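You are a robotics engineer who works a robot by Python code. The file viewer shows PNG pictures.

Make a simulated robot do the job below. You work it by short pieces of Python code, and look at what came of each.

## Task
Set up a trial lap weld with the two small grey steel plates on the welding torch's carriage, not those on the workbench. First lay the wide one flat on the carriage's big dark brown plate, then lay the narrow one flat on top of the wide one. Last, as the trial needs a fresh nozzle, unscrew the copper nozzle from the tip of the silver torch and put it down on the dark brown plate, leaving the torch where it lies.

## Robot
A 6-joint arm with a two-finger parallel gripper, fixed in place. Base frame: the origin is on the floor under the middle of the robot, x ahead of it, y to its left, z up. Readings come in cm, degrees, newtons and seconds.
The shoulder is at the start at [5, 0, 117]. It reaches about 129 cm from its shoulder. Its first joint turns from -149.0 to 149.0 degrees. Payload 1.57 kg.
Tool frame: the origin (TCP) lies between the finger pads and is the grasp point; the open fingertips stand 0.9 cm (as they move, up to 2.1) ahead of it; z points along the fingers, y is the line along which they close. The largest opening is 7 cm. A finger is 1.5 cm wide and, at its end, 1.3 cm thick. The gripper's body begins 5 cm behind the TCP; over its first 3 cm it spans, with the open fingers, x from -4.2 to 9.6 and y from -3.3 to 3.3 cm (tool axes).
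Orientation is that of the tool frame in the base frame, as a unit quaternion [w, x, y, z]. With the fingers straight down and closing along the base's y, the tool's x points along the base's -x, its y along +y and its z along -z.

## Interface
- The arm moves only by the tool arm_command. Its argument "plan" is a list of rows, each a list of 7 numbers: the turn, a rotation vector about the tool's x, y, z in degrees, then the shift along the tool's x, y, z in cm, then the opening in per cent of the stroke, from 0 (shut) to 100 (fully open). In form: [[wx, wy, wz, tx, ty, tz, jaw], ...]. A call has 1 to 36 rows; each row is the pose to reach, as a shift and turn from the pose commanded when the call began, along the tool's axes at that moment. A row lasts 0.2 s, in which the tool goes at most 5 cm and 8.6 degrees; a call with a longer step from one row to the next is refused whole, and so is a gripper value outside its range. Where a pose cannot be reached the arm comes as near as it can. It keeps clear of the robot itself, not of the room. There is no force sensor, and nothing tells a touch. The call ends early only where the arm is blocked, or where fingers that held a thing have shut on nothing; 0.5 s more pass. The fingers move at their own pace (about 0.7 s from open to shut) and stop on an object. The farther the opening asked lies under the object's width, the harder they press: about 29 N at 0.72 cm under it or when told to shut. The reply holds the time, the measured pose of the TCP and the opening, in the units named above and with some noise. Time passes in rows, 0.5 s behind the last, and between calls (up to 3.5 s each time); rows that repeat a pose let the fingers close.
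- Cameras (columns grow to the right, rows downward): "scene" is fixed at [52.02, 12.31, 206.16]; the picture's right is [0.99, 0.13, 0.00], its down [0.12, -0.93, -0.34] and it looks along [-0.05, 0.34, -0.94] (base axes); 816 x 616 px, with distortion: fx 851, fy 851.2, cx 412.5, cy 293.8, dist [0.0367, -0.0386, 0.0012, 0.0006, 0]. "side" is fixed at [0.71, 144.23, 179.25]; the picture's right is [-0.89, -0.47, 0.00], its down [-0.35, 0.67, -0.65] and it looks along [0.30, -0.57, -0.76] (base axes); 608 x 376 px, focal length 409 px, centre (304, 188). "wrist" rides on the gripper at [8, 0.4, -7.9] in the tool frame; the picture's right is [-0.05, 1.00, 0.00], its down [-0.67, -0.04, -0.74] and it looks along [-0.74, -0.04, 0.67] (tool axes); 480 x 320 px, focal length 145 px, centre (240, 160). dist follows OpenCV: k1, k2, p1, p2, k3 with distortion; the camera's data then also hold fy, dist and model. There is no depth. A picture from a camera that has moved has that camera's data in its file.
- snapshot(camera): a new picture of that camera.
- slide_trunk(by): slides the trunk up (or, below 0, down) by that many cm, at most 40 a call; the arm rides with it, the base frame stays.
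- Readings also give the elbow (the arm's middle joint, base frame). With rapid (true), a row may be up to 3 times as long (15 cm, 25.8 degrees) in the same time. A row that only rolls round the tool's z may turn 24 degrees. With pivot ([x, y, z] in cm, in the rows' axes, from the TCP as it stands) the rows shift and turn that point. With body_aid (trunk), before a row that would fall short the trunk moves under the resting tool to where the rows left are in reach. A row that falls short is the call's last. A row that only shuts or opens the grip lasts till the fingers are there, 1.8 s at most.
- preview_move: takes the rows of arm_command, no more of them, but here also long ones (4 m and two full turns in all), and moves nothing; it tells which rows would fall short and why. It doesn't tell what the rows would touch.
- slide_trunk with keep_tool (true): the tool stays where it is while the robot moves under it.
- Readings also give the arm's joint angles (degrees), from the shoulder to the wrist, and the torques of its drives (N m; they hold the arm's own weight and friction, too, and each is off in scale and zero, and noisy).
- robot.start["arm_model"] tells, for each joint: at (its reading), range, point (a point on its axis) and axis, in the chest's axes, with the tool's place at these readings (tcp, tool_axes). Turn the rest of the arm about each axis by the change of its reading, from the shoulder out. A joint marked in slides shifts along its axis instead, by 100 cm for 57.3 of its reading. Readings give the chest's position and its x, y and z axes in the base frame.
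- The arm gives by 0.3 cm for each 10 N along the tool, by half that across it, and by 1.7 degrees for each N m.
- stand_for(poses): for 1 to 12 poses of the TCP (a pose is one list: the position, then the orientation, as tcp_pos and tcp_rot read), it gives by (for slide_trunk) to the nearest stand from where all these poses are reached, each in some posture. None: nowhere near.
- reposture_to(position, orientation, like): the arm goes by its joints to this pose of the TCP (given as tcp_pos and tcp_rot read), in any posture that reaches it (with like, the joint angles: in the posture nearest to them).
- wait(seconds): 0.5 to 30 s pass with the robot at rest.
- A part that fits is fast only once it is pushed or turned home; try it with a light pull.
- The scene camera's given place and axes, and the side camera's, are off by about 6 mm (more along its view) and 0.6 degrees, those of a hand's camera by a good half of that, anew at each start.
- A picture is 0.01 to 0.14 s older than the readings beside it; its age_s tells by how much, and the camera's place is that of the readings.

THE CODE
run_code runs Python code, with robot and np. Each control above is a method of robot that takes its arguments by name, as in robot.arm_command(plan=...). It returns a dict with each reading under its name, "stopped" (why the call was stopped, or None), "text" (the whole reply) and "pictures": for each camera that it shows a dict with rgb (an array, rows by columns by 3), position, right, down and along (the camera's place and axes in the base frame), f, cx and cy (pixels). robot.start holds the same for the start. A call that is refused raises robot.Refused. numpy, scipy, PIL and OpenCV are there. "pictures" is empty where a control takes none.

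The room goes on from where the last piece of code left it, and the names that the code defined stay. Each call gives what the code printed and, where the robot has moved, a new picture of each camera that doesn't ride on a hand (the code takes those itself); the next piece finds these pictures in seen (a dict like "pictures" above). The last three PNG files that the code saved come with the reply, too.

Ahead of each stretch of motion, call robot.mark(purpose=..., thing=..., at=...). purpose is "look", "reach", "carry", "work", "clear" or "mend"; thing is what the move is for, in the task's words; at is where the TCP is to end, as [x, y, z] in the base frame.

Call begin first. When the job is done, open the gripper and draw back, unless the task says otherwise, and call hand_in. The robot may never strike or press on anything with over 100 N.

Request:
begin()

```text
The code runs in /workdir/runs/start0.
t: 0.0
tcp_pos: [61.37, 13.5, 98.42]
tcp_rot: [0.0, 0.0, 1.0, 0.0]
gripper_width: 6.95
joint angles: [-13.4, 0.0, 3.2, 2.4, 0.0, -90.0, 13.4]
joint torques: [-0.03, 0.05, -0.04, 0.03, 0.01, -0.04, 0.0]
elbow: [51.68, 11.21, 117.26]
trunk travel left (down, up): [-66.5, 30.5]
chest position: [-0.03, 0.02, 117.03]
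chest axes: [[1.0, -0.0002, 0.0001], [0.0002, 1.0, 0.0], [-0.0001, 0.0, 1.0]]
at 0 s; pictures: scene, side
```

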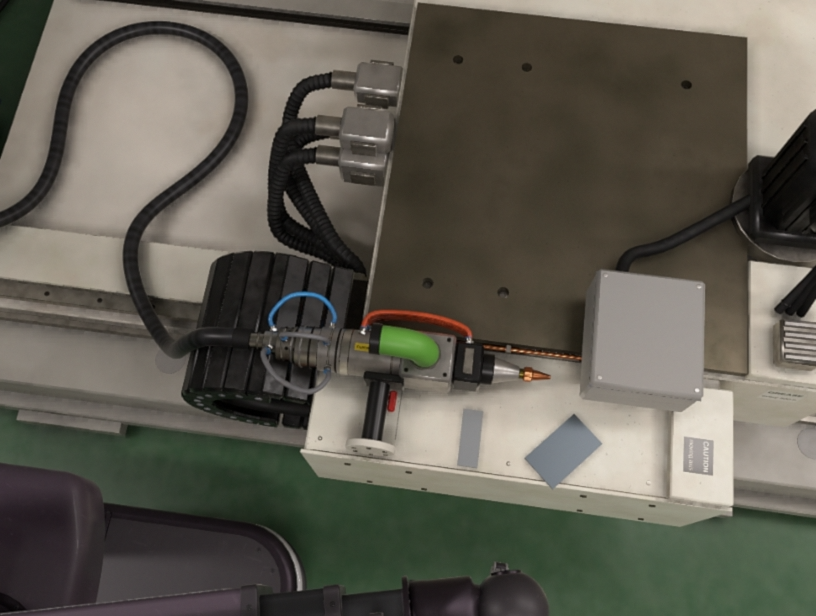

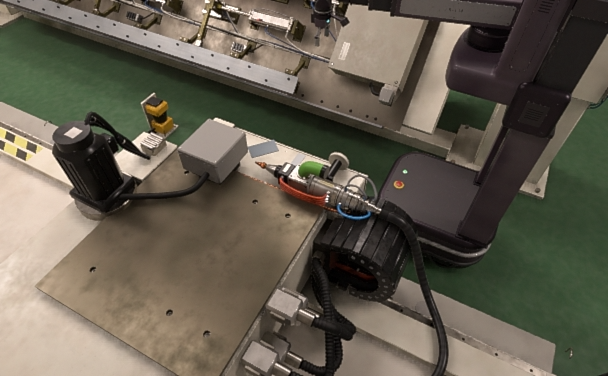

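```python
import numpy as np, cv2
from PIL import Image
s=robot.start
for k,v in s.items():
    if k!='pictures': print(k, v)
for c,p in s['pictures'].items():
    print(c,{k:v for k,v in p.items() if k!='rgb'})
w=robot.snapshot(camera='wrist')
print({k:v for k,v in w['pictures']['wrist'].items() if k!='rgb'})
def crop(p,box,sc,name):
    im=Image.fromarray(p['rgb']).crop(box)
    im=im.resize((im.width*sc,im.height*sc),Image.BICUBIC); im.save(name)
crop(s['pictures']['scene'],(400,300,660,520),5,'a.png')
crop(s['pictures']['side'],(200,100,400,240),6,'b.png')
crop(w['pictures']['wrist'],(0,0,480,320),2,'c.png')
```

```text
stopped None
text t: 0.0
tcp_pos: [61.37, 13.5, 98.42]
tcp_rot: [0.0, 0.0, 1.0, 0.0]
gripper_width: 6.95
joint angles: [-13.4, 0.0, 3.2, 2.4, 0.0, -90.0, 13.4]
joint torques: [-0.03, 0.05, -0.04, 0.03, 0.01, -0.04, 0.0]
elbow: [51.68, 11.21, 117.26]
trunk travel left (down, up): [-66.5, 30.5]
chest position: [-0.03, 0.02, 117.03]
chest axes: [[1.0, -0.0002, 0.0001], [0.0002, 1.0, 0.0], [-0.0001, 0.0, 1.0]]
t 0.0
tcp_pos [61.37, 13.5, 98.42]
tcp_rot [0.0, 0.0, 1.0, 0.0]
gripper_width 6.95
joint angles [-13.4, 0.0, 3.2, 2.4, 0.0, -90.0, 13.4]
joint torques [-0.03, 0.05, -0.04, 0.03, 0.01, -0.04, 0.0]
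elbow [51.68, 11.21, 117.26]
trunk travel left (down, up) [-66.5, 30.5]
chest position [-0.03, 0.02, 117.03]
chest axes [[1.0, -0.0002, 0.0001], [0.0002, 1.0, 0.0], [-0.0001, 0.0, 1.0]]
arm_model {'at': [-13.42, 0.01, 3.23, 2.44, 0.0, -90.0, 13.43], 'range': [[-147.0, 147.0], [0.0, 0.0], [0.0, 18.0], [0.0, 18.0], [-164.0, 164.0], [-115.0, 115.0], [-172.0, 172.0]], 'point': [[5.01, 0.0, -10.99], [5.01, 0.0, 0.01], [45.51, 9.66, 0.01], [51.6, 11.11, 0.01], [51.6, 11.11, 0.01], [61.32, 13.43, 0.01], [61.32, 13.43, -6.49]], 'axis': [[-0.0001, 0.0, -1.0], [0.0, 0.0, 0.0], [0.9727, 0.232, -0.0001], [0.9727, 0.232, -0.0001], [0.9727, 0.232, -0.0001], [0.232, -0.9727, 0.0], [-0.0001, 0.0, -1.0]], 'slides': [False, False, True, True, False, False, False], 'tcp': [61.32, 13.43, -18.6], 'tool_axes': [[-1.0, 0.0002, 0.0001], [0.0002, 1.0, 0.0], [-0.0001, 0.0, -1.0]]}
scene {'position': array([ 52.02,  12.31, 206.16]), 'right': array([0.9913, 0.132 , 0.    ]), 'down': array([ 0.124 , -0.9313, -0.3424]), 'along': array([-0.0452,  0.3395, -0.9395]), 'f': 851.0, 'cx': 412.5, 'cy': 293.8, 'fy': 851.2, 'dist': array([ 0.0367, -0.0386,  0.0012,  0.0006,  0.    ]), 'model': 'radial', 'age_s': 0.029}
wrist {'position': array([ 53.2 ,  13.77, 106.38]), 'right': array([5.350e-02, 9.986e-01, 4.000e-04]), 'down': array([ 0.6659, -0.036 ,  0.7452]), 'along': array([ 0.7442, -0.0396, -0.6668]), 'f': 145.0, 'cx': 240.0, 'cy': 160.0, 'age_s': 0.042}
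side {'position': array([  0.71, 144.23, 179.25]), 'right': array([-0.885 , -0.4655,  0.    ]), 'down': array([-0.3544,  0.6738, -0.6484]), 'along': array([ 0.3018, -0.5739, -0.7613]), 'f': 408.7, 'cx': 304.0, 'cy': 188.0, 'age_s': 0.024}
{'position': array([ 53.2 ,  13.77, 106.38]), 'right': array([5.350e-02, 9.986e-01, 4.000e-04]), 'down': array([ 0.6659, -0.036 ,  0.7452]), 'along': array([ 0.7442, -0.0396, -0.6668]), 'f': 145.0, 'cx': 240.0, 'cy': 160.0, 'age_s': 0.042}
at 0 s; pictures: a.png, b.png, c.png
```

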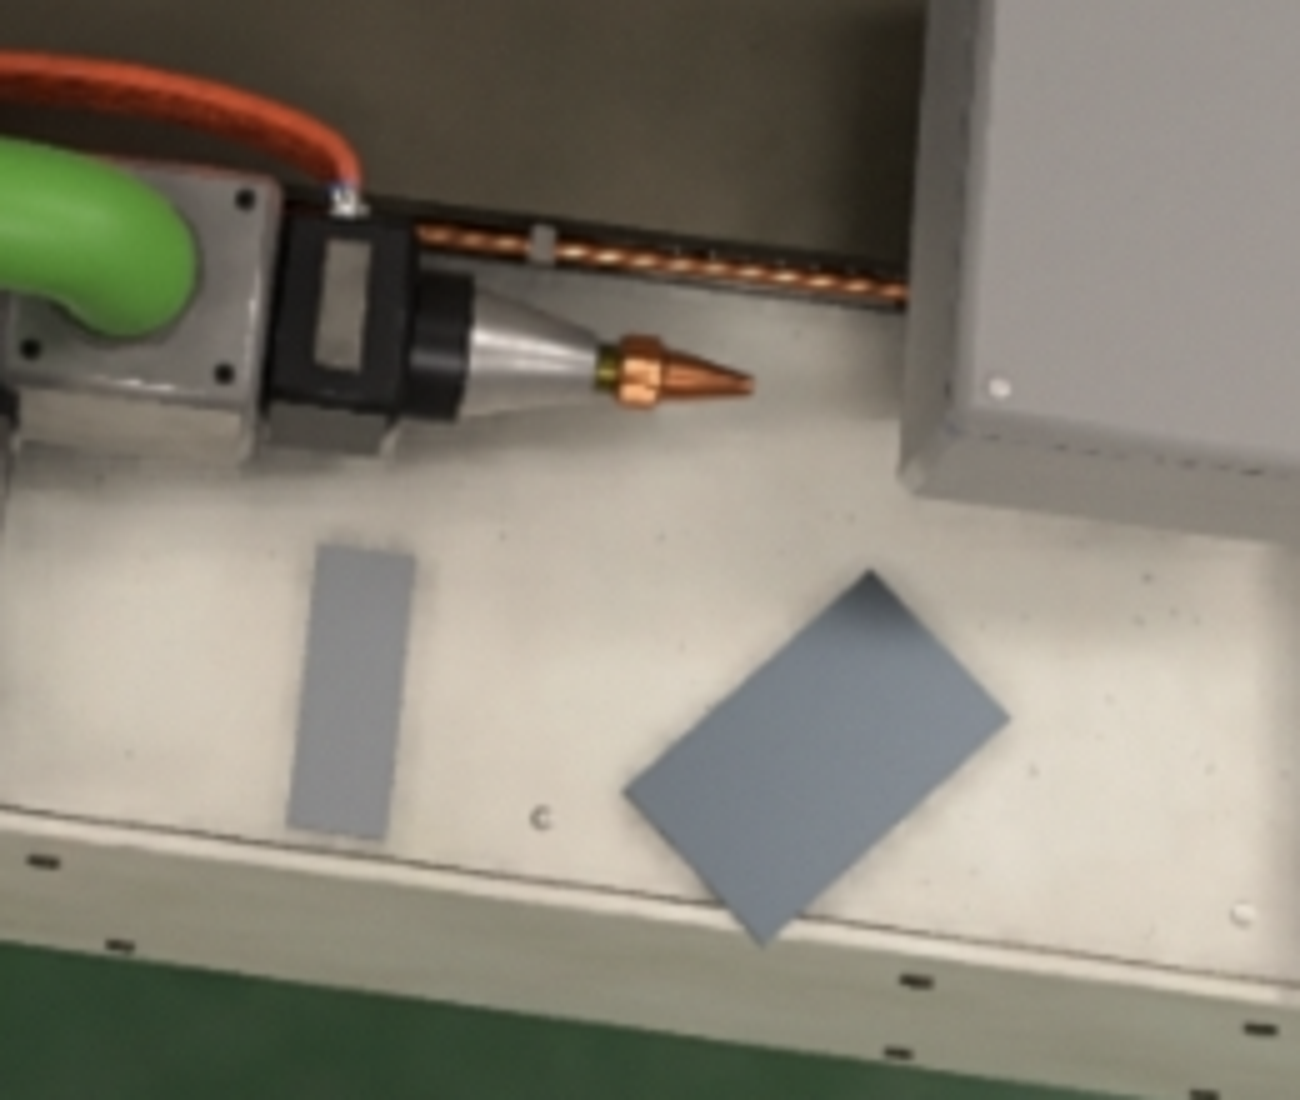

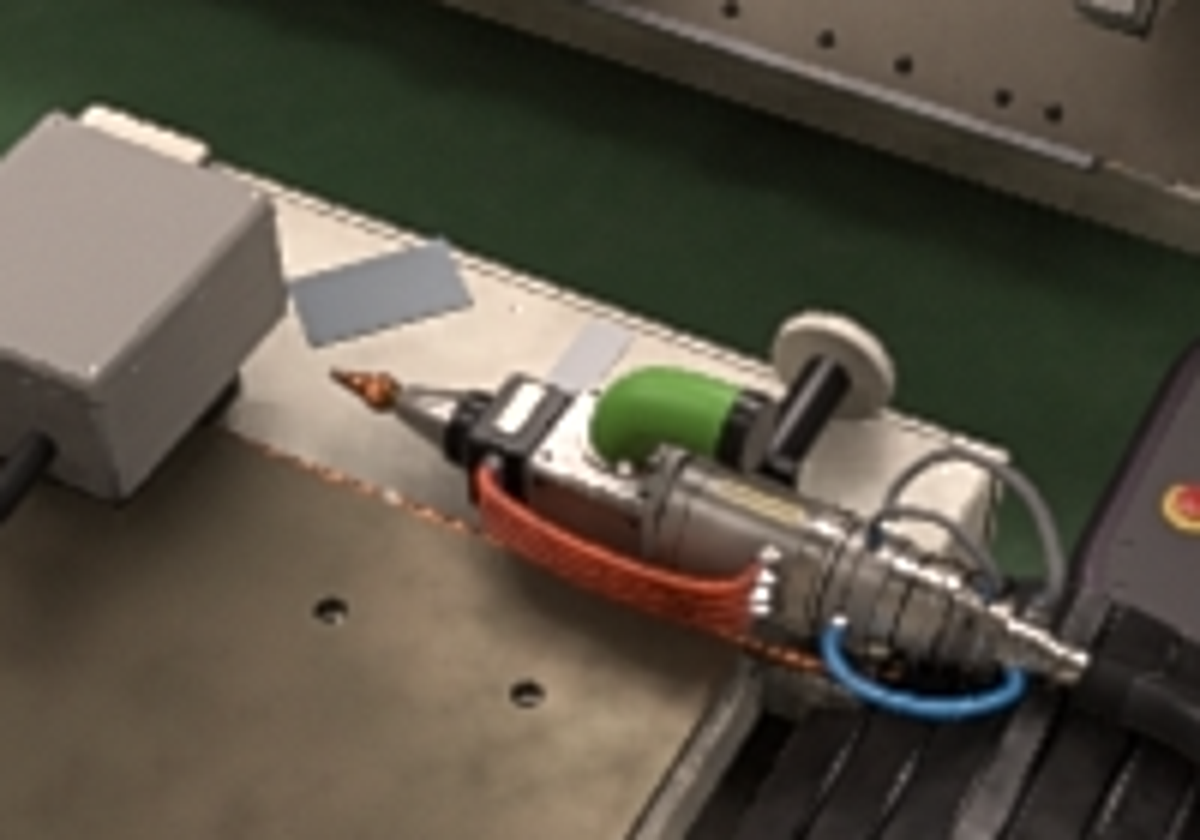

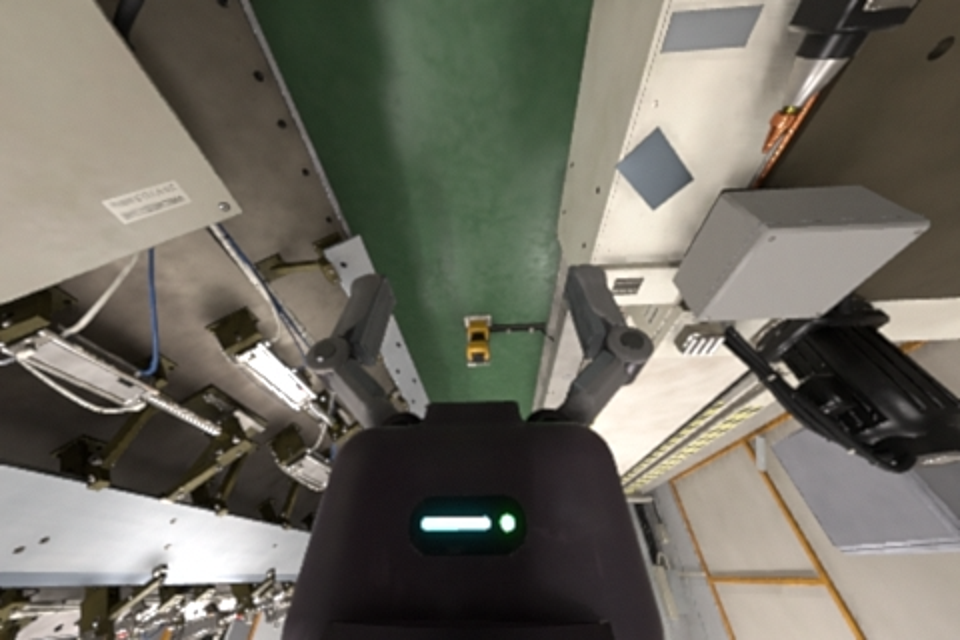

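```python
from scipy.spatial.transform import Rotation as R
from scipy.optimize import least_squares
np.set_printoptions(precision=2,suppress=True,linewidth=160)
def ray(p,u,v):
    if 'dist' in p:
        K=np.array([[p['f'],0,p['cx']],[0,p.get('fy',p['f']),p['cy']],[0,0,1]])
        x,y=cv2.undistortPoints(np.array([[[u,v]]],float),K,np.array(p['dist']))[0,0]
    else:
        x,y=(u-p['cx'])/p['f'],(v-p['cy'])/p['f']
    d=np.array(p['along'])+x*np.array(p['right'])+y*np.array(p['down'])
    return np.array(p['position'],float),d/np.linalg.norm(d)
def proj(p,X):
    d=np.array(X,float)-p['position']
    z=d@p['along']; x=d@p['right']/z; y=d@p['down']/z
    if 'dist' in p:
        k1,k2,p1,p2,k3=p['dist']; r2=x*x+y*y; g=1+k1*r2+k2*r2*r2+k3*r2**3
        x,y=x*g+2*p1*x*y+p2*(r2+2*x*x), y*g+p1*(r2+2*y*y)+2*p2*x*y
    return np.stack([p['cx']+p['f']*x,p['cy']+p.get('fy',p['f'])*y],-1)
def tri(obs):
    A=np.zeros((3,3));b=np.zeros(3)
    for p,u,v in obs:
        o,d=ray(p,u,v);M=np.eye(3)-np.outer(d,d);A+=M;b+=M@o
    X=np.linalg.solve(A,b)
    return X,[np.round(proj(p,X)-[u,v],1) for p,u,v in obs]
def onz(p,u,v,z):
    o,d=ray(p,u,v);return o+d*(z-o[2])/d[2]
SC0=s['pictures']['scene'];SD0=s['pictures']['side'];W0=w['pictures']['wrist']
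def a2(u,v):return (SC0,400+(u+.5)/5-.5,300+(v+.5)/5-.5)
def b2(u,v):return (SD0,200+(u+.5)/6-.5,100+(v+.5)/6-.5)
def c2(u,v):return (W0,(u+.5)/2-.5,(v+.5)/2-.5)
pts={'wide top':[a2(871,567),b2(314,349),c2(694,178)],
'wide right':[a2(1012,718),b2(289,283),c2(654,210)],
'wide bottom':[a2(763,948),b2(442,237),c2(615,165)],
'wide left':[a2(622,792),b2(474,303),c2(658,125)],
'narrow bl':[a2(286,828),b2(636,335),c2(660,53)],
'narrow br':[a2(384,841),b2(594,319),c2(672,13)],
'nozzle tip':[a2(755,384),b2(331,374),c2(764,152)],
'hole1':[(SC0,503,292),b2(330,610),c2(940,47)],
'hole2':[(SC0,428,283),b2(527,693)],
}
pts['narrow bl'][2]=c2(672,13);pts['narrow br'][2]=c2(660,53)
for k,o in pts.items():
    print(k,*tri(o),' | 2cam',tri(o[:2])[0], ' sc+w', tri([o[0],o[-1]])[0])
crop(W0,(280,0,480,170),6,'c.png')
crop(SC0,(160,230,460,500),4,'a.png')
crop(SD0,(0,0,608,376),2,'b.png')
```

```text
wide top [75.72 47.79 57.19] [array([-2., -1.]), array([0.7, 0.6]), array([-1. ,  2.4])]  | 2cam [76.1  47.68 57.24]  sc+w [75.82 48.19 56.17]
wide right [80.87 43.16 57.34] [array([-2.2, -1.4]), array([0.4, 0.5]), array([-1. ,  1.9])]  | 2cam [81.25 42.97 57.31]  sc+w [81.09 43.53 56.34]
wide bottom [73.03 34.11 57.54] [array([-1.1, -1.3]), array([1.4, 0.8]), array([-0.7,  3.2])]  | 2cam [73.47 34.03 57.7 ]  sc+w [73.16 34.53 55.64]
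wide left [67.77 38.75 57.45] [array([-1.3, -1.3]), array([1.3, 0.6]), array([-1. ,  3.3])]  | 2cam [68.21 38.66 57.46]  sc+w [67.67 38.99 56.44]
narrow bl [56.37 35.97 57.32] [array([-1.4, -1.1]), array([1.1, 0.2]), array([-1.1,  4.3])]  | 2cam [56.76 35.9  57.17]  sc+w [56.14 35.82 57.5 ]
narrow br [59.77 35.97 57.29] [array([-1.4, -1.1]), array([1. , 0.2]), array([-1. ,  3.5])]  | 2cam [60.14 35.9  57.19]  sc+w [59.6  35.98 57.  ]
nozzle tip [70.62 52.71 61.69] [array([-1.8, -1.4]), array([1. , 0.5]), array([-1.7,  3. ])]  | 2cam [71.04 52.58 61.63]  sc+w [70.49 52.82 61.32]
hole1 [61.03 68.13 59.28] [array([-1.8, -1.3]), array([1.5, 0.5]), array([-3.7,  5.1])]  | 2cam [61.55 68.07 59.13]  sc+w [60.76 68.01 59.24]
hole2 [47.58 67.97 59.11] [array([ 0.4, -0.2]), array([0.2, 0. ])]  | 2cam [47.58 67.97 59.11]  sc+w [47.58 67.97 59.11]
at 0 s; pictures: c.png, a.png, b.png
```

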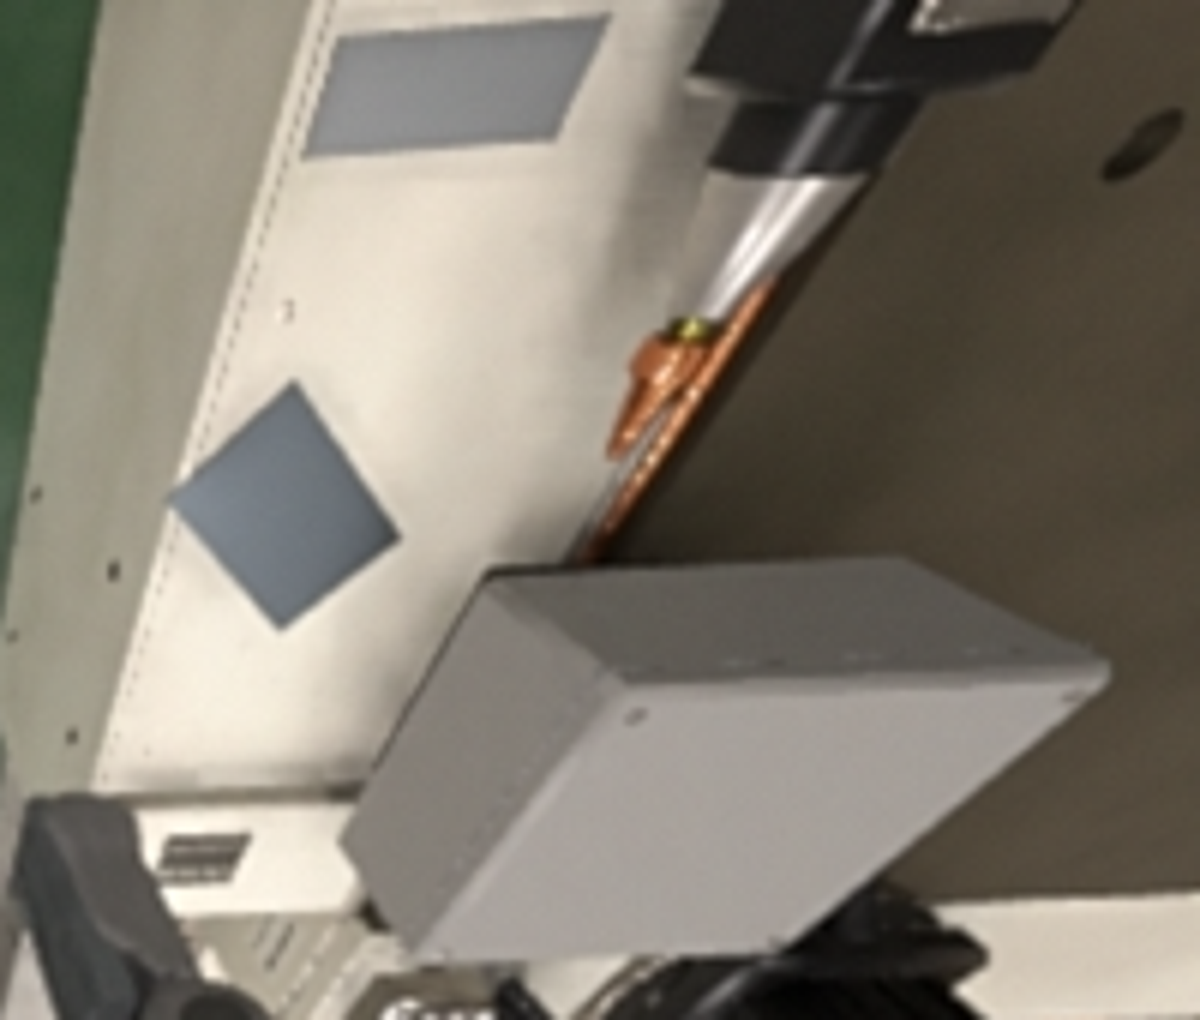

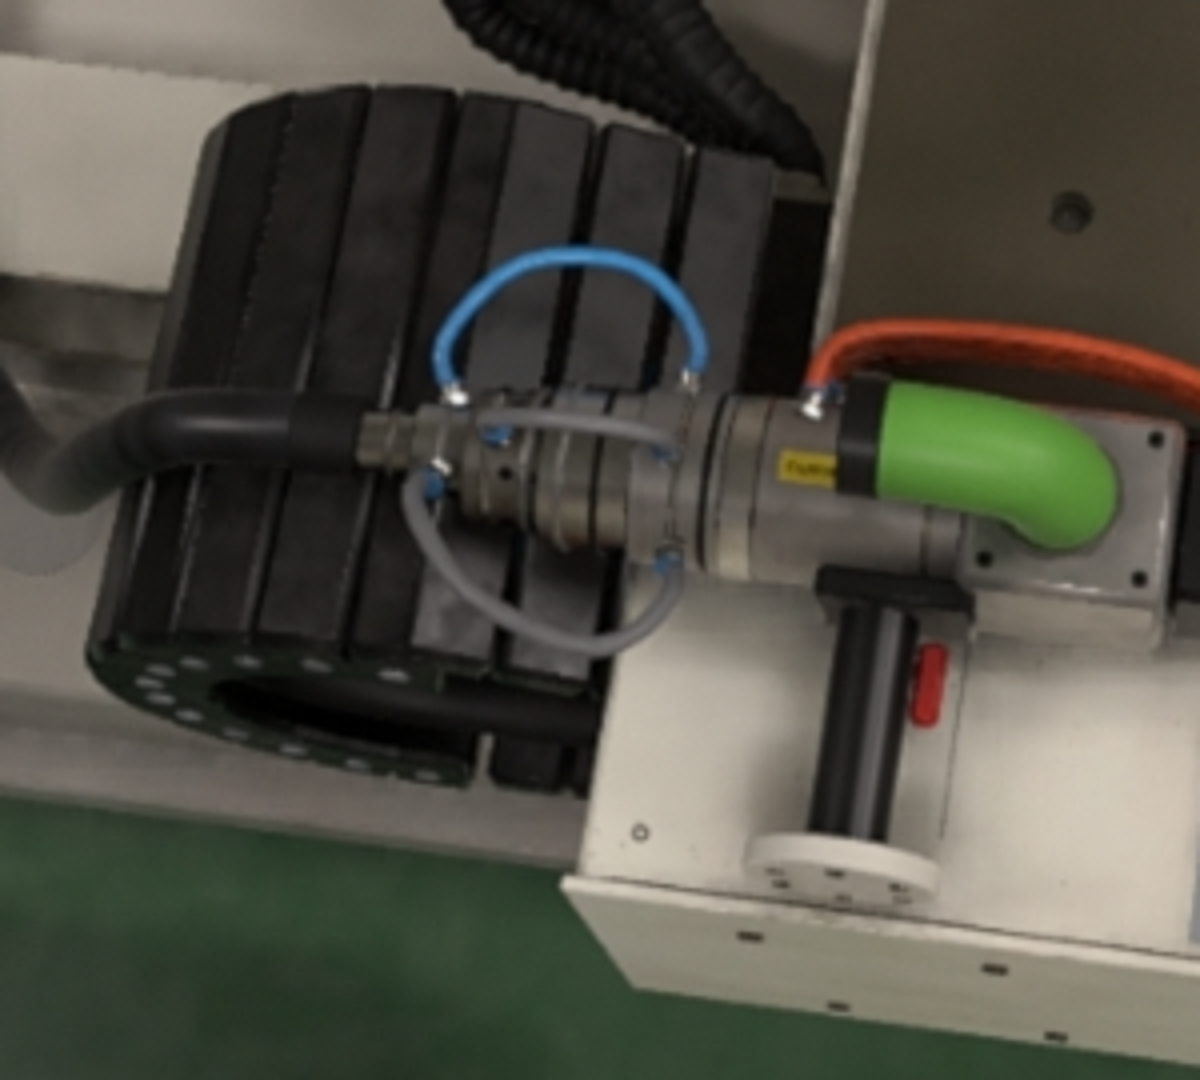

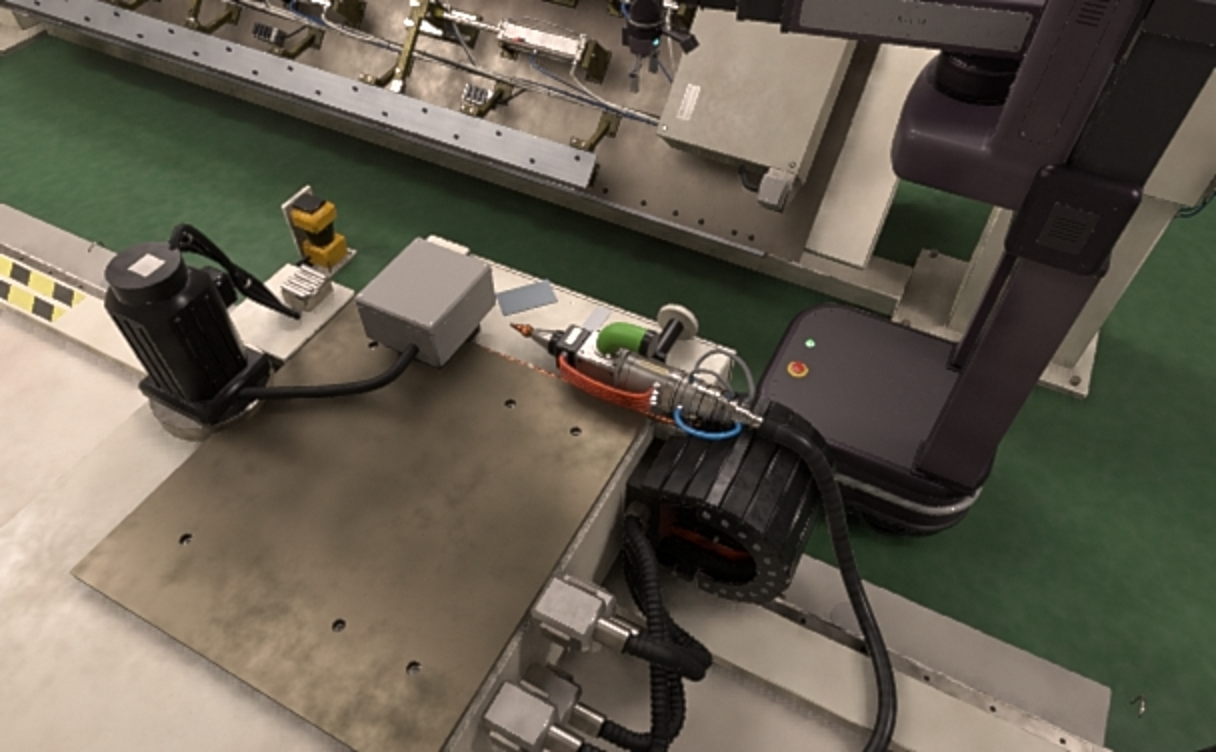

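```python
from scipy.ndimage import map_coordinates, gaussian_filter
def fit_edge(img,p0,p1,half=3.0,lo=0.15,hi=0.85,n=30,chan=None):
    g=img.astype(float)
    g=g.mean(2) if chan is None else g@np.array(chan,float)
    p0=np.array(p0,float);p1=np.array(p1,float);d=(p1-p0)/np.linalg.norm(p1-p0);nn=np.array([-d[1],d[0]])
    out=[];ss=np.arange(-half,half+.01,.1)
    for t in np.linspace(lo,hi,n):
        c=p0+(p1-p0)*t;P=c+ss[:,None]*nn
        v=map_coordinates(g,[P[:,1],P[:,0]],order=3,mode='nearest')
        gr=np.abs(np.gradient(v));k=gr.argmax();m=(np.abs(ss-ss[k])<1.2)*gr**2
        out.append(c+nn*(m@ss)/m.sum())
    out=np.array(out)
    for _ in range(2):
        c=out.mean(0);dd=np.linalg.svd(out-c)[2][0];r=(out-c)@np.array([-dd[1],dd[0]])
        out=out[np.abs(r)<max(2.2*r.std(),.15)]
    c=out.mean(0);dd=np.linalg.svd(out-c)[2][0]
    return c,dd,out
def quad(img,cs,**k):
    L=[fit_edge(img,cs[i],cs[(i+1)%4],**k) for i in range(4)];o=[]
    for i in range(4):
        a,b=L[i-1],L[i];t=np.linalg.solve(np.c_[a[1],-b[1]],b[0]-a[0]);o.append(a[0]+a[1]*t[0])
    return np.array(o)
def avg(cam,n=6):
    ps=[robot.snapshot(camera=cam)['pictures'][cam] for _ in range(n)]
    p=dict(ps[-1]);p['rgb']=np.mean([q['rgb'].astype(float) for q in ps],0).round().astype(np.uint8)
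    for k in('position','right','down','along'):p[k]=np.mean([q[k] for q in ps],0)
    return p
SC0=avg('scene');SD0=avg('side');W0=avg('wrist')
wn=['wide top','wide right','wide bottom','wide left']
Q={}
for i,(nm,p) in enumerate([('sc',SC0),('sd',SD0),('w0',W0)]):
    Q[nm,'wide']=quad(p['rgb'],[pts[k][i][1:] for k in wn],half=2.5,lo=.22,hi=.78)
    X=np.array([onz(p,*q,57.3) for q in Q[nm,'wide']]);print(nm,Q[nm,'wide'],X,np.linalg.norm(X-np.roll(X,-1,0),axis=1))
Q['sc','nar']=quad(SC0['rgb'],[a2(*q)[1:] for q in[(318,545),(416,556),(384,841),(286,828)]],half=2)
Q['w0','nar']=quad(W0['rgb'],[(280+u/6-.42,v/6-.42) for u,v in[(612,13),(556,141),(301,159),(338,37)]],half=2)
for nm,p in[('sc',SC0),('w0',W0)]:
    X=np.array([onz(p,*q,57.3) for q in Q[nm,'nar']]);print(nm,X,np.linalg.norm(X-np.roll(X,-1,0),axis=1))
print('seam',[onz(*a2(*q),57.1) for q in[(0,805),(600,887),(1250,982)]])
print('outer edge',[onz(*a2(*q),57.1) for q in[(0,822),(600,904),(1250,998)]])
def sd2(u,v):return (SD0,(u+.5)/2-.5,(v+.5)/2-.5)
def c6(u,v):return (W0,280+(u+.5)/6-.5,(v+.5)/6-.5)
def a4(u,v):return (SC0,160+(u+.5)/4-.5,230+(v+.5)/4-.5)
for k,o in {'box top near-left':[(SC0,590,386),b2(270,197),c6(625,682)],'box top far-left':[(SC0,599,269),b2(93,388),c6(1108,665)],
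 'box top far-right':[(SC0,705,282),sd2(356,298)],'green end top':[a4(882,425),b2(735,395)],'flange':[a4(842,842),b2(828,314)],
 'black block window':[a2(342,303),b2(520,405)],'cable ferrule':[a4(360,440),b2(1088,665)],'blue top':[a4(575,255),b2(930,712)],
 'brown far right':[(SC0,747,38),sd2(73,573)],'hole3':[(SC0,686,85),sd2(185,539)],'hole4':[(SC0,527,67),sd2(339,625)],'hole5':[(SC0,458,59.5),sd2(414,667)]}.items(): print(k,*tri(o))
print(robot.preview_move(plan=[[0,0,0,0,0,d,100] for d in (2,5,10,20,30,40)])['text'])
```

```text
sc [[573.53 413.09]
 [602.22 443.25]
 [551.51 489.68]
 [523.66 457.61]] [[76.02 47.63 57.3 ]
 [81.32 42.99 57.3 ]
 [73.16 33.88 57.3 ]
 [67.97 38.67 57.3 ]] [ 7.04 12.23  7.06 12.05]
sd [[252.24 157.76]
 [246.11 148.04]
 [275.99 136.27]
 [277.63 150.88]] [[75.95 47.67 57.3 ]
 [81.41 43.96 57.3 ]
 [73.84 31.61 57.3 ]
 [68.61 39.18 57.3 ]] [ 6.6  14.49  9.2  11.23]
w0 [[346.59  89.15]
 [326.13 105.01]
 [306.81  82.59]
 [328.51  62.59]] [[75.02 47.68 57.3 ]
 [80.27 43.1  57.3 ]
 [72.26 34.05 57.3 ]
 [67.06 38.75 57.3 ]] [ 6.97 12.09  7.02 11.96]
sc [[56.53 45.98 57.3 ]
 [60.11 45.92 57.3 ]
 [60.16 35.72 57.3 ]
 [56.6  35.77 57.3 ]] [ 3.58 10.2   3.56 10.21]
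w0 [[55.53 46.18 57.3 ]
 [59.04 46.09 57.3 ]
 [59.1  35.82 57.3 ]
 [55.53 35.89 57.3 ]] [ 3.51 10.26  3.56 10.29]
seam [array([46.69, 35.32, 57.1 ]), array([67.59, 35.3 , 57.1 ]), array([89.83, 35.12, 57.1 ])]
outer edge [array([46.77, 34.74, 57.1 ]), array([67.64, 34.73, 57.1 ]), array([89.84, 34.58, 57.1 ])]
box top near-left [75.79 49.42 72.53] [array([-0.4, -4.1]), array([1.8, 0.6]), array([-3.2,  2.9])]
box top far-left [75.81 69.17 72.91] [array([-1.6, -1.2]), array([1.1, 0.8]), array([-2.5,  3. ])]
box top far-right [93.58 68.94 72.87] [array([-0.7,  0.2]), array([-0.3, -0.1])]
green end top [41.57 52.31 73.77] [array([ 1.1, -0.4]), array([0.6, 0. ])]
flange [42.08 36.63 66.58] [array([ 1.9, -0.6]), array([0.8, 0. ])]
black block window [56.42 52.45 65.69] [array([ 1.1, -0.4]), array([0.5, 0.1])]
cable ferrule [17.72 52.15 61.8 ] [array([ 0.4, -0.1]), array([ 0.2, -0. ])]
blue top [25.15 61.2  63.34] [array([-3.9,  0.7]), array([-2. , -0.2])]
brown far right [105.63 130.2   58.59] [array([-0.5,  0.3]), array([-0.4, -0.1])]
hole3 [ 93.75 117.3   58.89] [array([ 1. , -0.6]), array([0.7, 0.1])]
hole4 [ 61.57 117.19  59.09] [array([ 0.3, -0.2]), array([0.2, 0. ])]
hole5 [ 47.47 117.12  59.12] [array([ 0.2, -0.2]), array([0.2, 0. ])]
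would fall short: row 1, 2, 3, 4, 5, 6 (row 1: the arm can't take that pose from this posture; short by 2.0 cm and 0.0 degrees; the last pose is in reach with the trunk moved by -40.0 cm; with body_aid the robot looks for a place from which the rows are in reach)
at 0 s; pictures: scene, side
```

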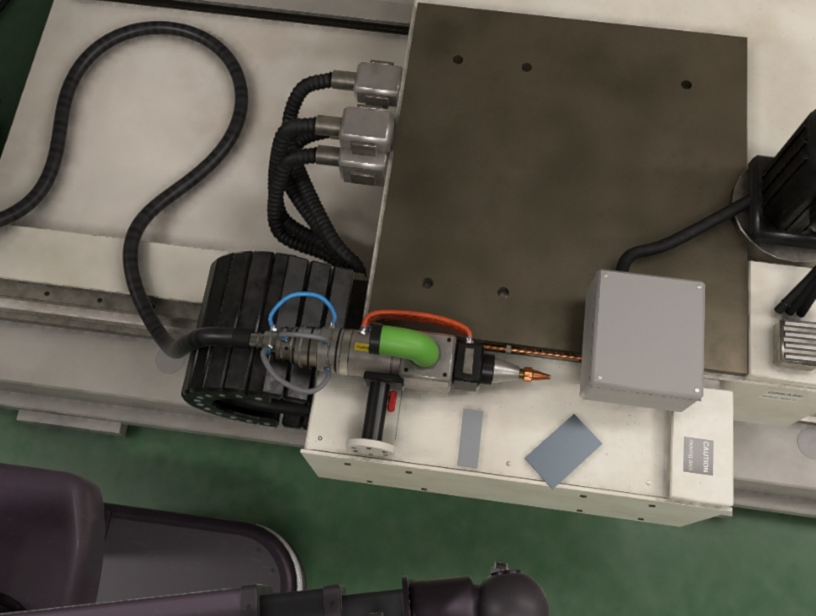

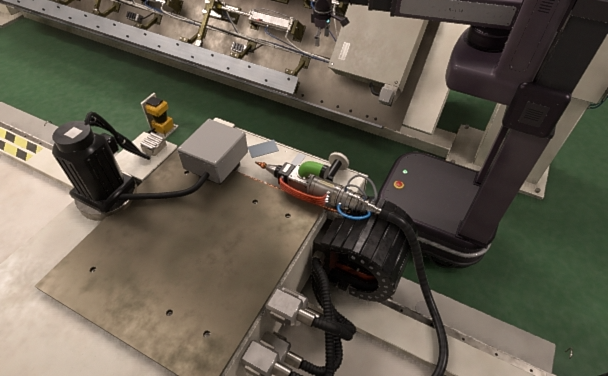

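```python
for pl in ([[0,0,0,0,0,d,100] for d in (.1,.3,.5,.8,1.2)],[[0,0,0,0,0,-d,100] for d in (.1,.3,.5,.8,1.2)],[[a,0,0,0,0,0,100] for a in (5,10,15,20,25,30)]):
    print(robot.preview_move(plan=pl)['text'])
LW=18.61
def q2R(q):return R.from_quat([q[1],q[2],q[3],q[0]])
def R2q(r):
    q=r.as_quat();return [q[3],q[0],q[1],q[2]]
RD=q2R([0,0,1,0])
def Rz(a):return R.from_euler('z',a,degrees=True)
def Rx(a):return R.from_euler('x',a,degrees=True)
def Ry(a):return R.from_euler('y',a,degrees=True)
r=robot.snapshot(camera='wrist');print(r.keys());print(r['text'])
crop(SD0,(280,0,608,140),4,'b.png')
crop(W0,(130,110,350,240),6,'c.png')
crop(SC0,(200,530,600,616),3,'a.png')
```

```text
would fall short: row 3, 4, 5 (row 3: the arm can't take that pose from this posture; short by 0.5 cm and 0.0 degrees; no clear posture reaches the last pose from here; with body_aid the robot looks for a place from which the rows are in reach)
would fall short: row 2, 3, 4, 5 (row 2: the arm can't take that pose from this posture; short by 0.3 cm and 0.0 degrees; no clear posture reaches the last pose from here; with body_aid the robot looks for a place from which the rows are in reach)
would fall short: row 3, 4, 5, 6 (row 3: the arm can't take that pose from this posture; short by 0.3 cm and 6.0 degrees; no clear posture reaches the last pose from here; it does with the tool turned by [30.0, 0.0, 0.0] degrees about the base axes; with body_aid the robot looks for a place from which the rows are in reach)
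dict_keys(['stopped', 'text', 'taken', 'pictures'])
taken
at 0 s; pictures: scene, side, b.png, c.png, a.png
```

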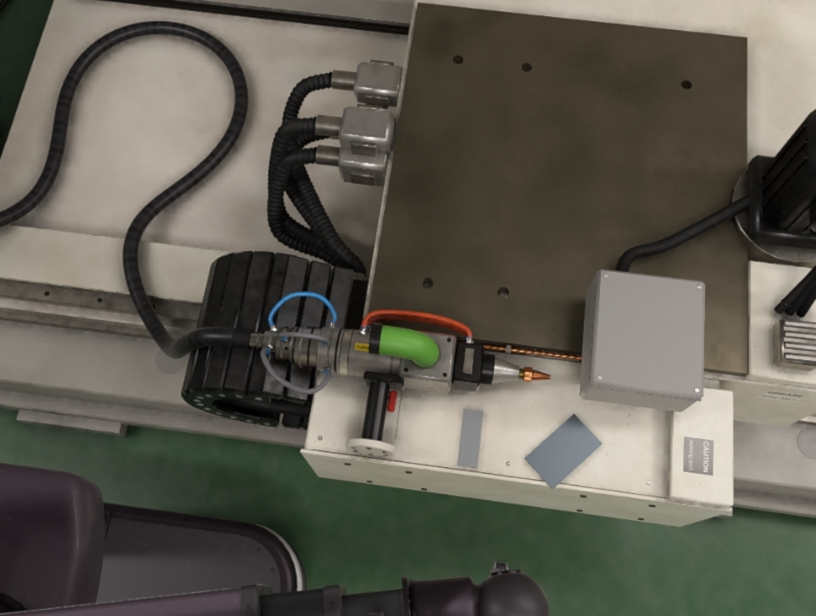

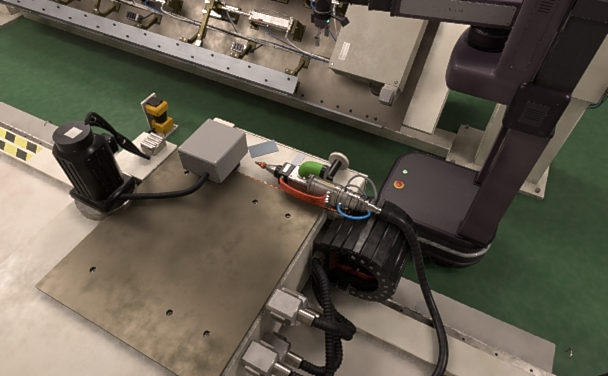

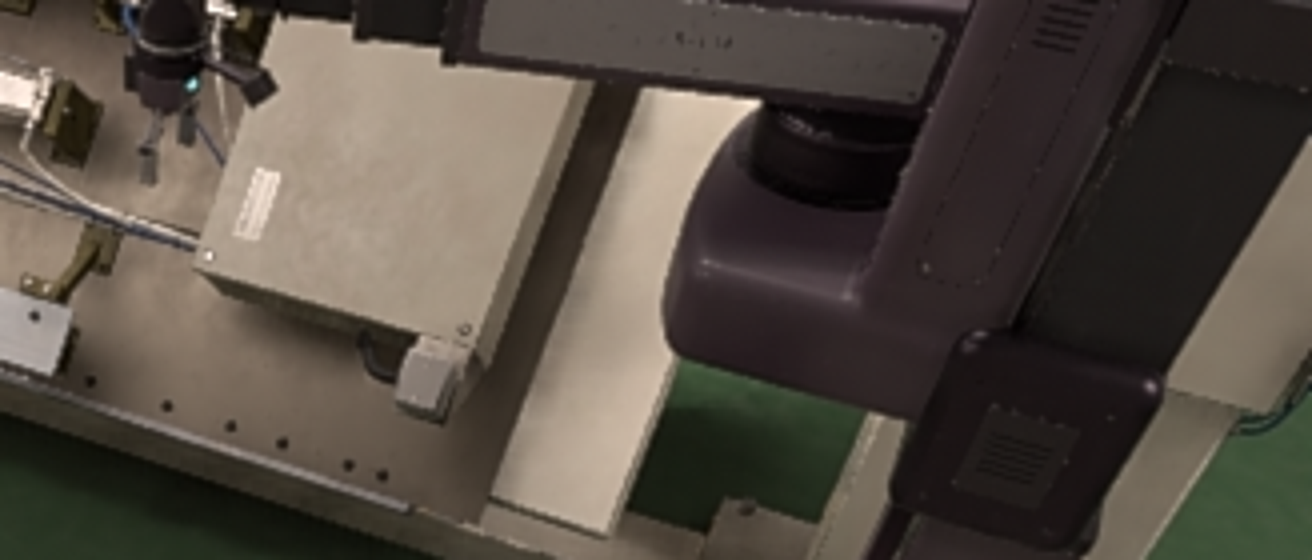

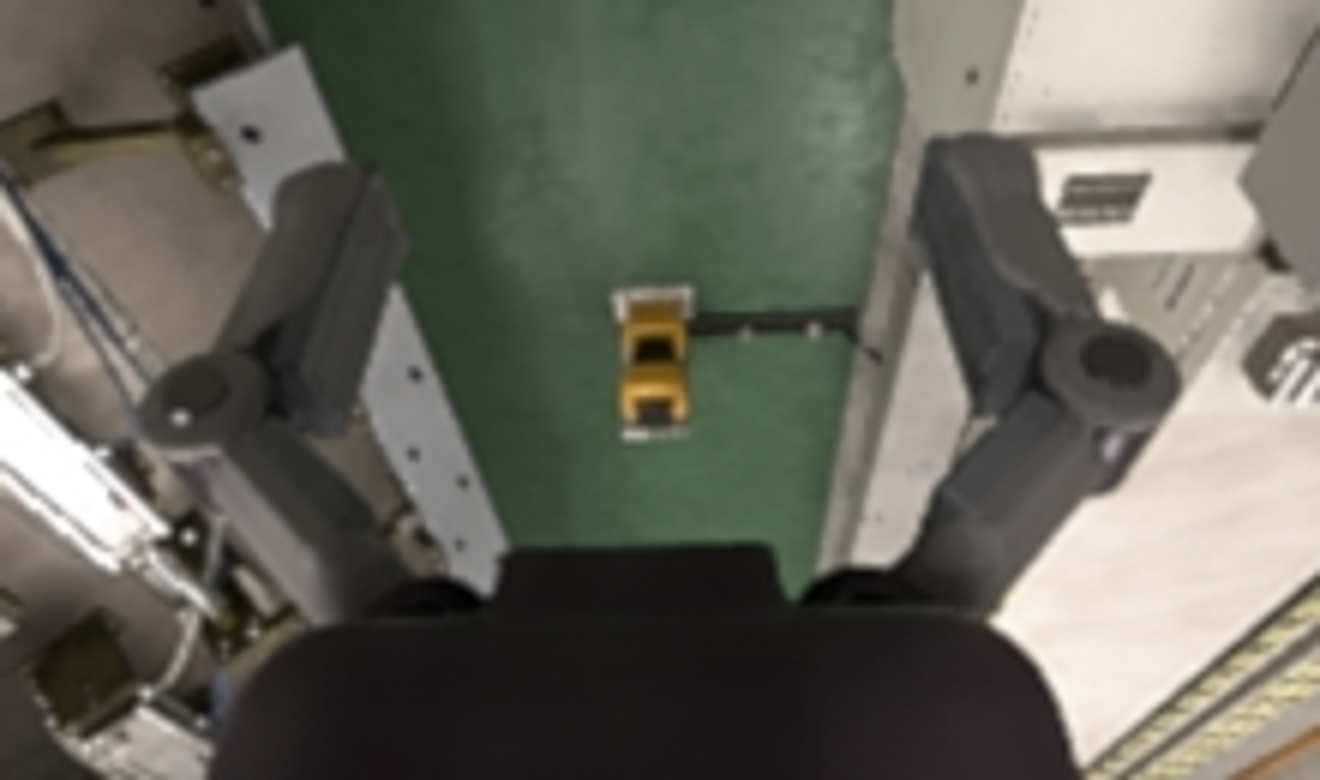

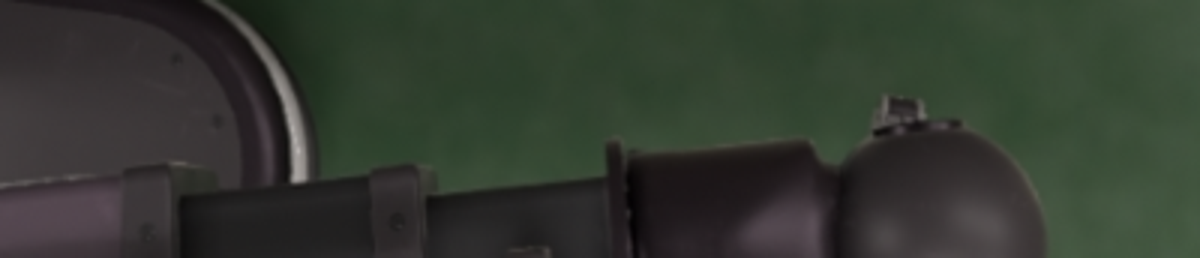

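```python
from scipy.spatial.transform import Slerp
class C: pass
C.p=np.array([61.34,13.46,98.42]);C.R=RD;C.j=100.
LOG=[]
def wrist(p=None,Rm=None):
    p=C.p if p is None else p;Rm=C.R if Rm is None else Rm
    return p-LW*Rm.apply([0,0,1])
def tcp_at(xy,Rm):   # TCP with given xy at the present wrist height
    return np.array([xy[0],xy[1],wrist()[2]+LW*Rm.apply([0,0,1])[2]])
def show(r):
    LOG.append(r);Rm=q2R(r['tcp_rot'])
    print('t',r['t'],'stopped',r['stopped'],'tcp',r['tcp_pos'],'err',np.array(r['tcp_pos'])-C.p,'rot err',np.degrees((Rm*C.R.inv()).as_rotvec()),'w',r['gripper_width'])
    print('   q',r['joint angles'],'tau',r['joint torques'],'chest',r['chest position'])
def rows_of(path):
    return [list(np.degrees((C.R.inv()*Rm).as_rotvec()))+list(C.R.inv().apply(p-C.p))+[float(np.clip(j,0,100))] for p,Rm,j in path]
def ease(n,k=0.3):
    t=(np.arange(n)+.5)/n;v=np.minimum(1,np.minimum(t,1-t)/k);return np.cumsum(v)/v.sum()
def seg(p1,R1,j1,n,start=None,k=0.3):
    p0,R0,j0=start or (C.p,C.R,C.j)
    w0=wrist(p0,R0);w1=wrist(np.array(p1,float),R1);w1[2]=w0[2];sl=Slerp([0,1],R.concatenate([R0,R1]));out=[]
    for t in np.clip(ease(n,k),0,1):
        Rm=sl(t);out.append((w0+(w1-w0)*t+LW*Rm.apply([0,0,1]),Rm,j0+(j1-j0)*t))
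    return out
def steps(path):
    P=[(C.p,C.R,C.j)]+path
    return max(np.linalg.norm(a[0]-b[0]) for a,b in zip(P,P[1:])),max(np.degrees((a[1].inv()*b[1]).magnitude()) for a,b in zip(P,P[1:]))
def go(path,**k):
    rows=rows_of(path);pv=robot.preview_move(plan=rows)['text']
    if 'would fall short' in pv: print('NOT RUN:',pv);raise RuntimeError(pv)
    r=robot.arm_command(plan=rows,**k);C.p,C.R,C.j=path[-1][0].copy(),path[-1][1],path[-1][2];show(r)
    if r['stopped']: print(r['text']);raise RuntimeError(r['stopped'])
    return r
def trunk(by):
    r=robot.slide_trunk(by=float(by));C.p=C.p+[0,0,by];show(r)
    if r['stopped']: print(r['text']);raise RuntimeError(r['stopped'])
    return r
# arm tube underside
d_=np.array([np.cos(np.radians(13.4)),np.sin(np.radians(13.4)),0]);n_=np.array([-d_[1],d_[0],0])
for (u,v,off) in[(450,62,4),(360,40,3.5),(290,16,3),(690,350,9)]:
    o,d=ray(SD0,280+u/4,v/4);X=o+d*(off-(o-[5,0,0])@n_)/(d@n_);print('r',(X-[5,0,0])@d_,'dz',X[2]-117.03)
robot.mark(purpose='reach',thing='wide steel plate',at=[74.5,41.3,59.2])
R1=Rz(48.3)*RD
path=seg([74.5,41.3,98.42],R1,50,10);print(steps(path));print(robot.preview_move(plan=rows_of(path))['text'])
r=go(path)
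W1=avg('wrist');W1['tcp']=r['tcp_pos']
r=trunk(-30)
W2=avg('wrist');W2['tcp']=r['tcp_pos']
crop(W1,(0,0,480,320),2,'a.png');crop(W2,(0,0,480,320),3,'b.png')
```

```text
r 33.45502012077549 dz -5.190522372732445
r 41.26720526001631 dz -4.474655640392044
r 47.49170236285415 dz -3.3715499309973467
r 7.921201701708861 dz -26.290440501192123
(np.float64(4.399098237834942), np.float64(6.900000000000006))
every row is in reach
t 2.4 stopped None tcp [74.39, 41.15, 98.33] err [-0.11 -0.15 -0.09] rot err [-0.3   0.12  0.11] w 3.58
   q [-30.7, 0.0, 9.7, 9.0, -0.2, -90.1, -17.7] tau [0.16, 0.05, -0.35, -0.42, 0.03, -0.07, -0.03] chest [-0.03, 0.02, 117.03]
t 6.1 stopped None tcp [74.29, 41.19, 68.48] err [-0.21 -0.11  0.06] rot err [-0.21 -0.09 -0.14] w 3.58
   q [-30.7, 0.0, 9.7, 9.0, -0.1, -90.1, -17.6] tau [0.41, -0.01, 0.07, 0.08, 0.1, -0.03, -0.02] chest [-0.01, 0.06, 86.97]
at 6 s; pictures: scene, side, a.png, b.png
```

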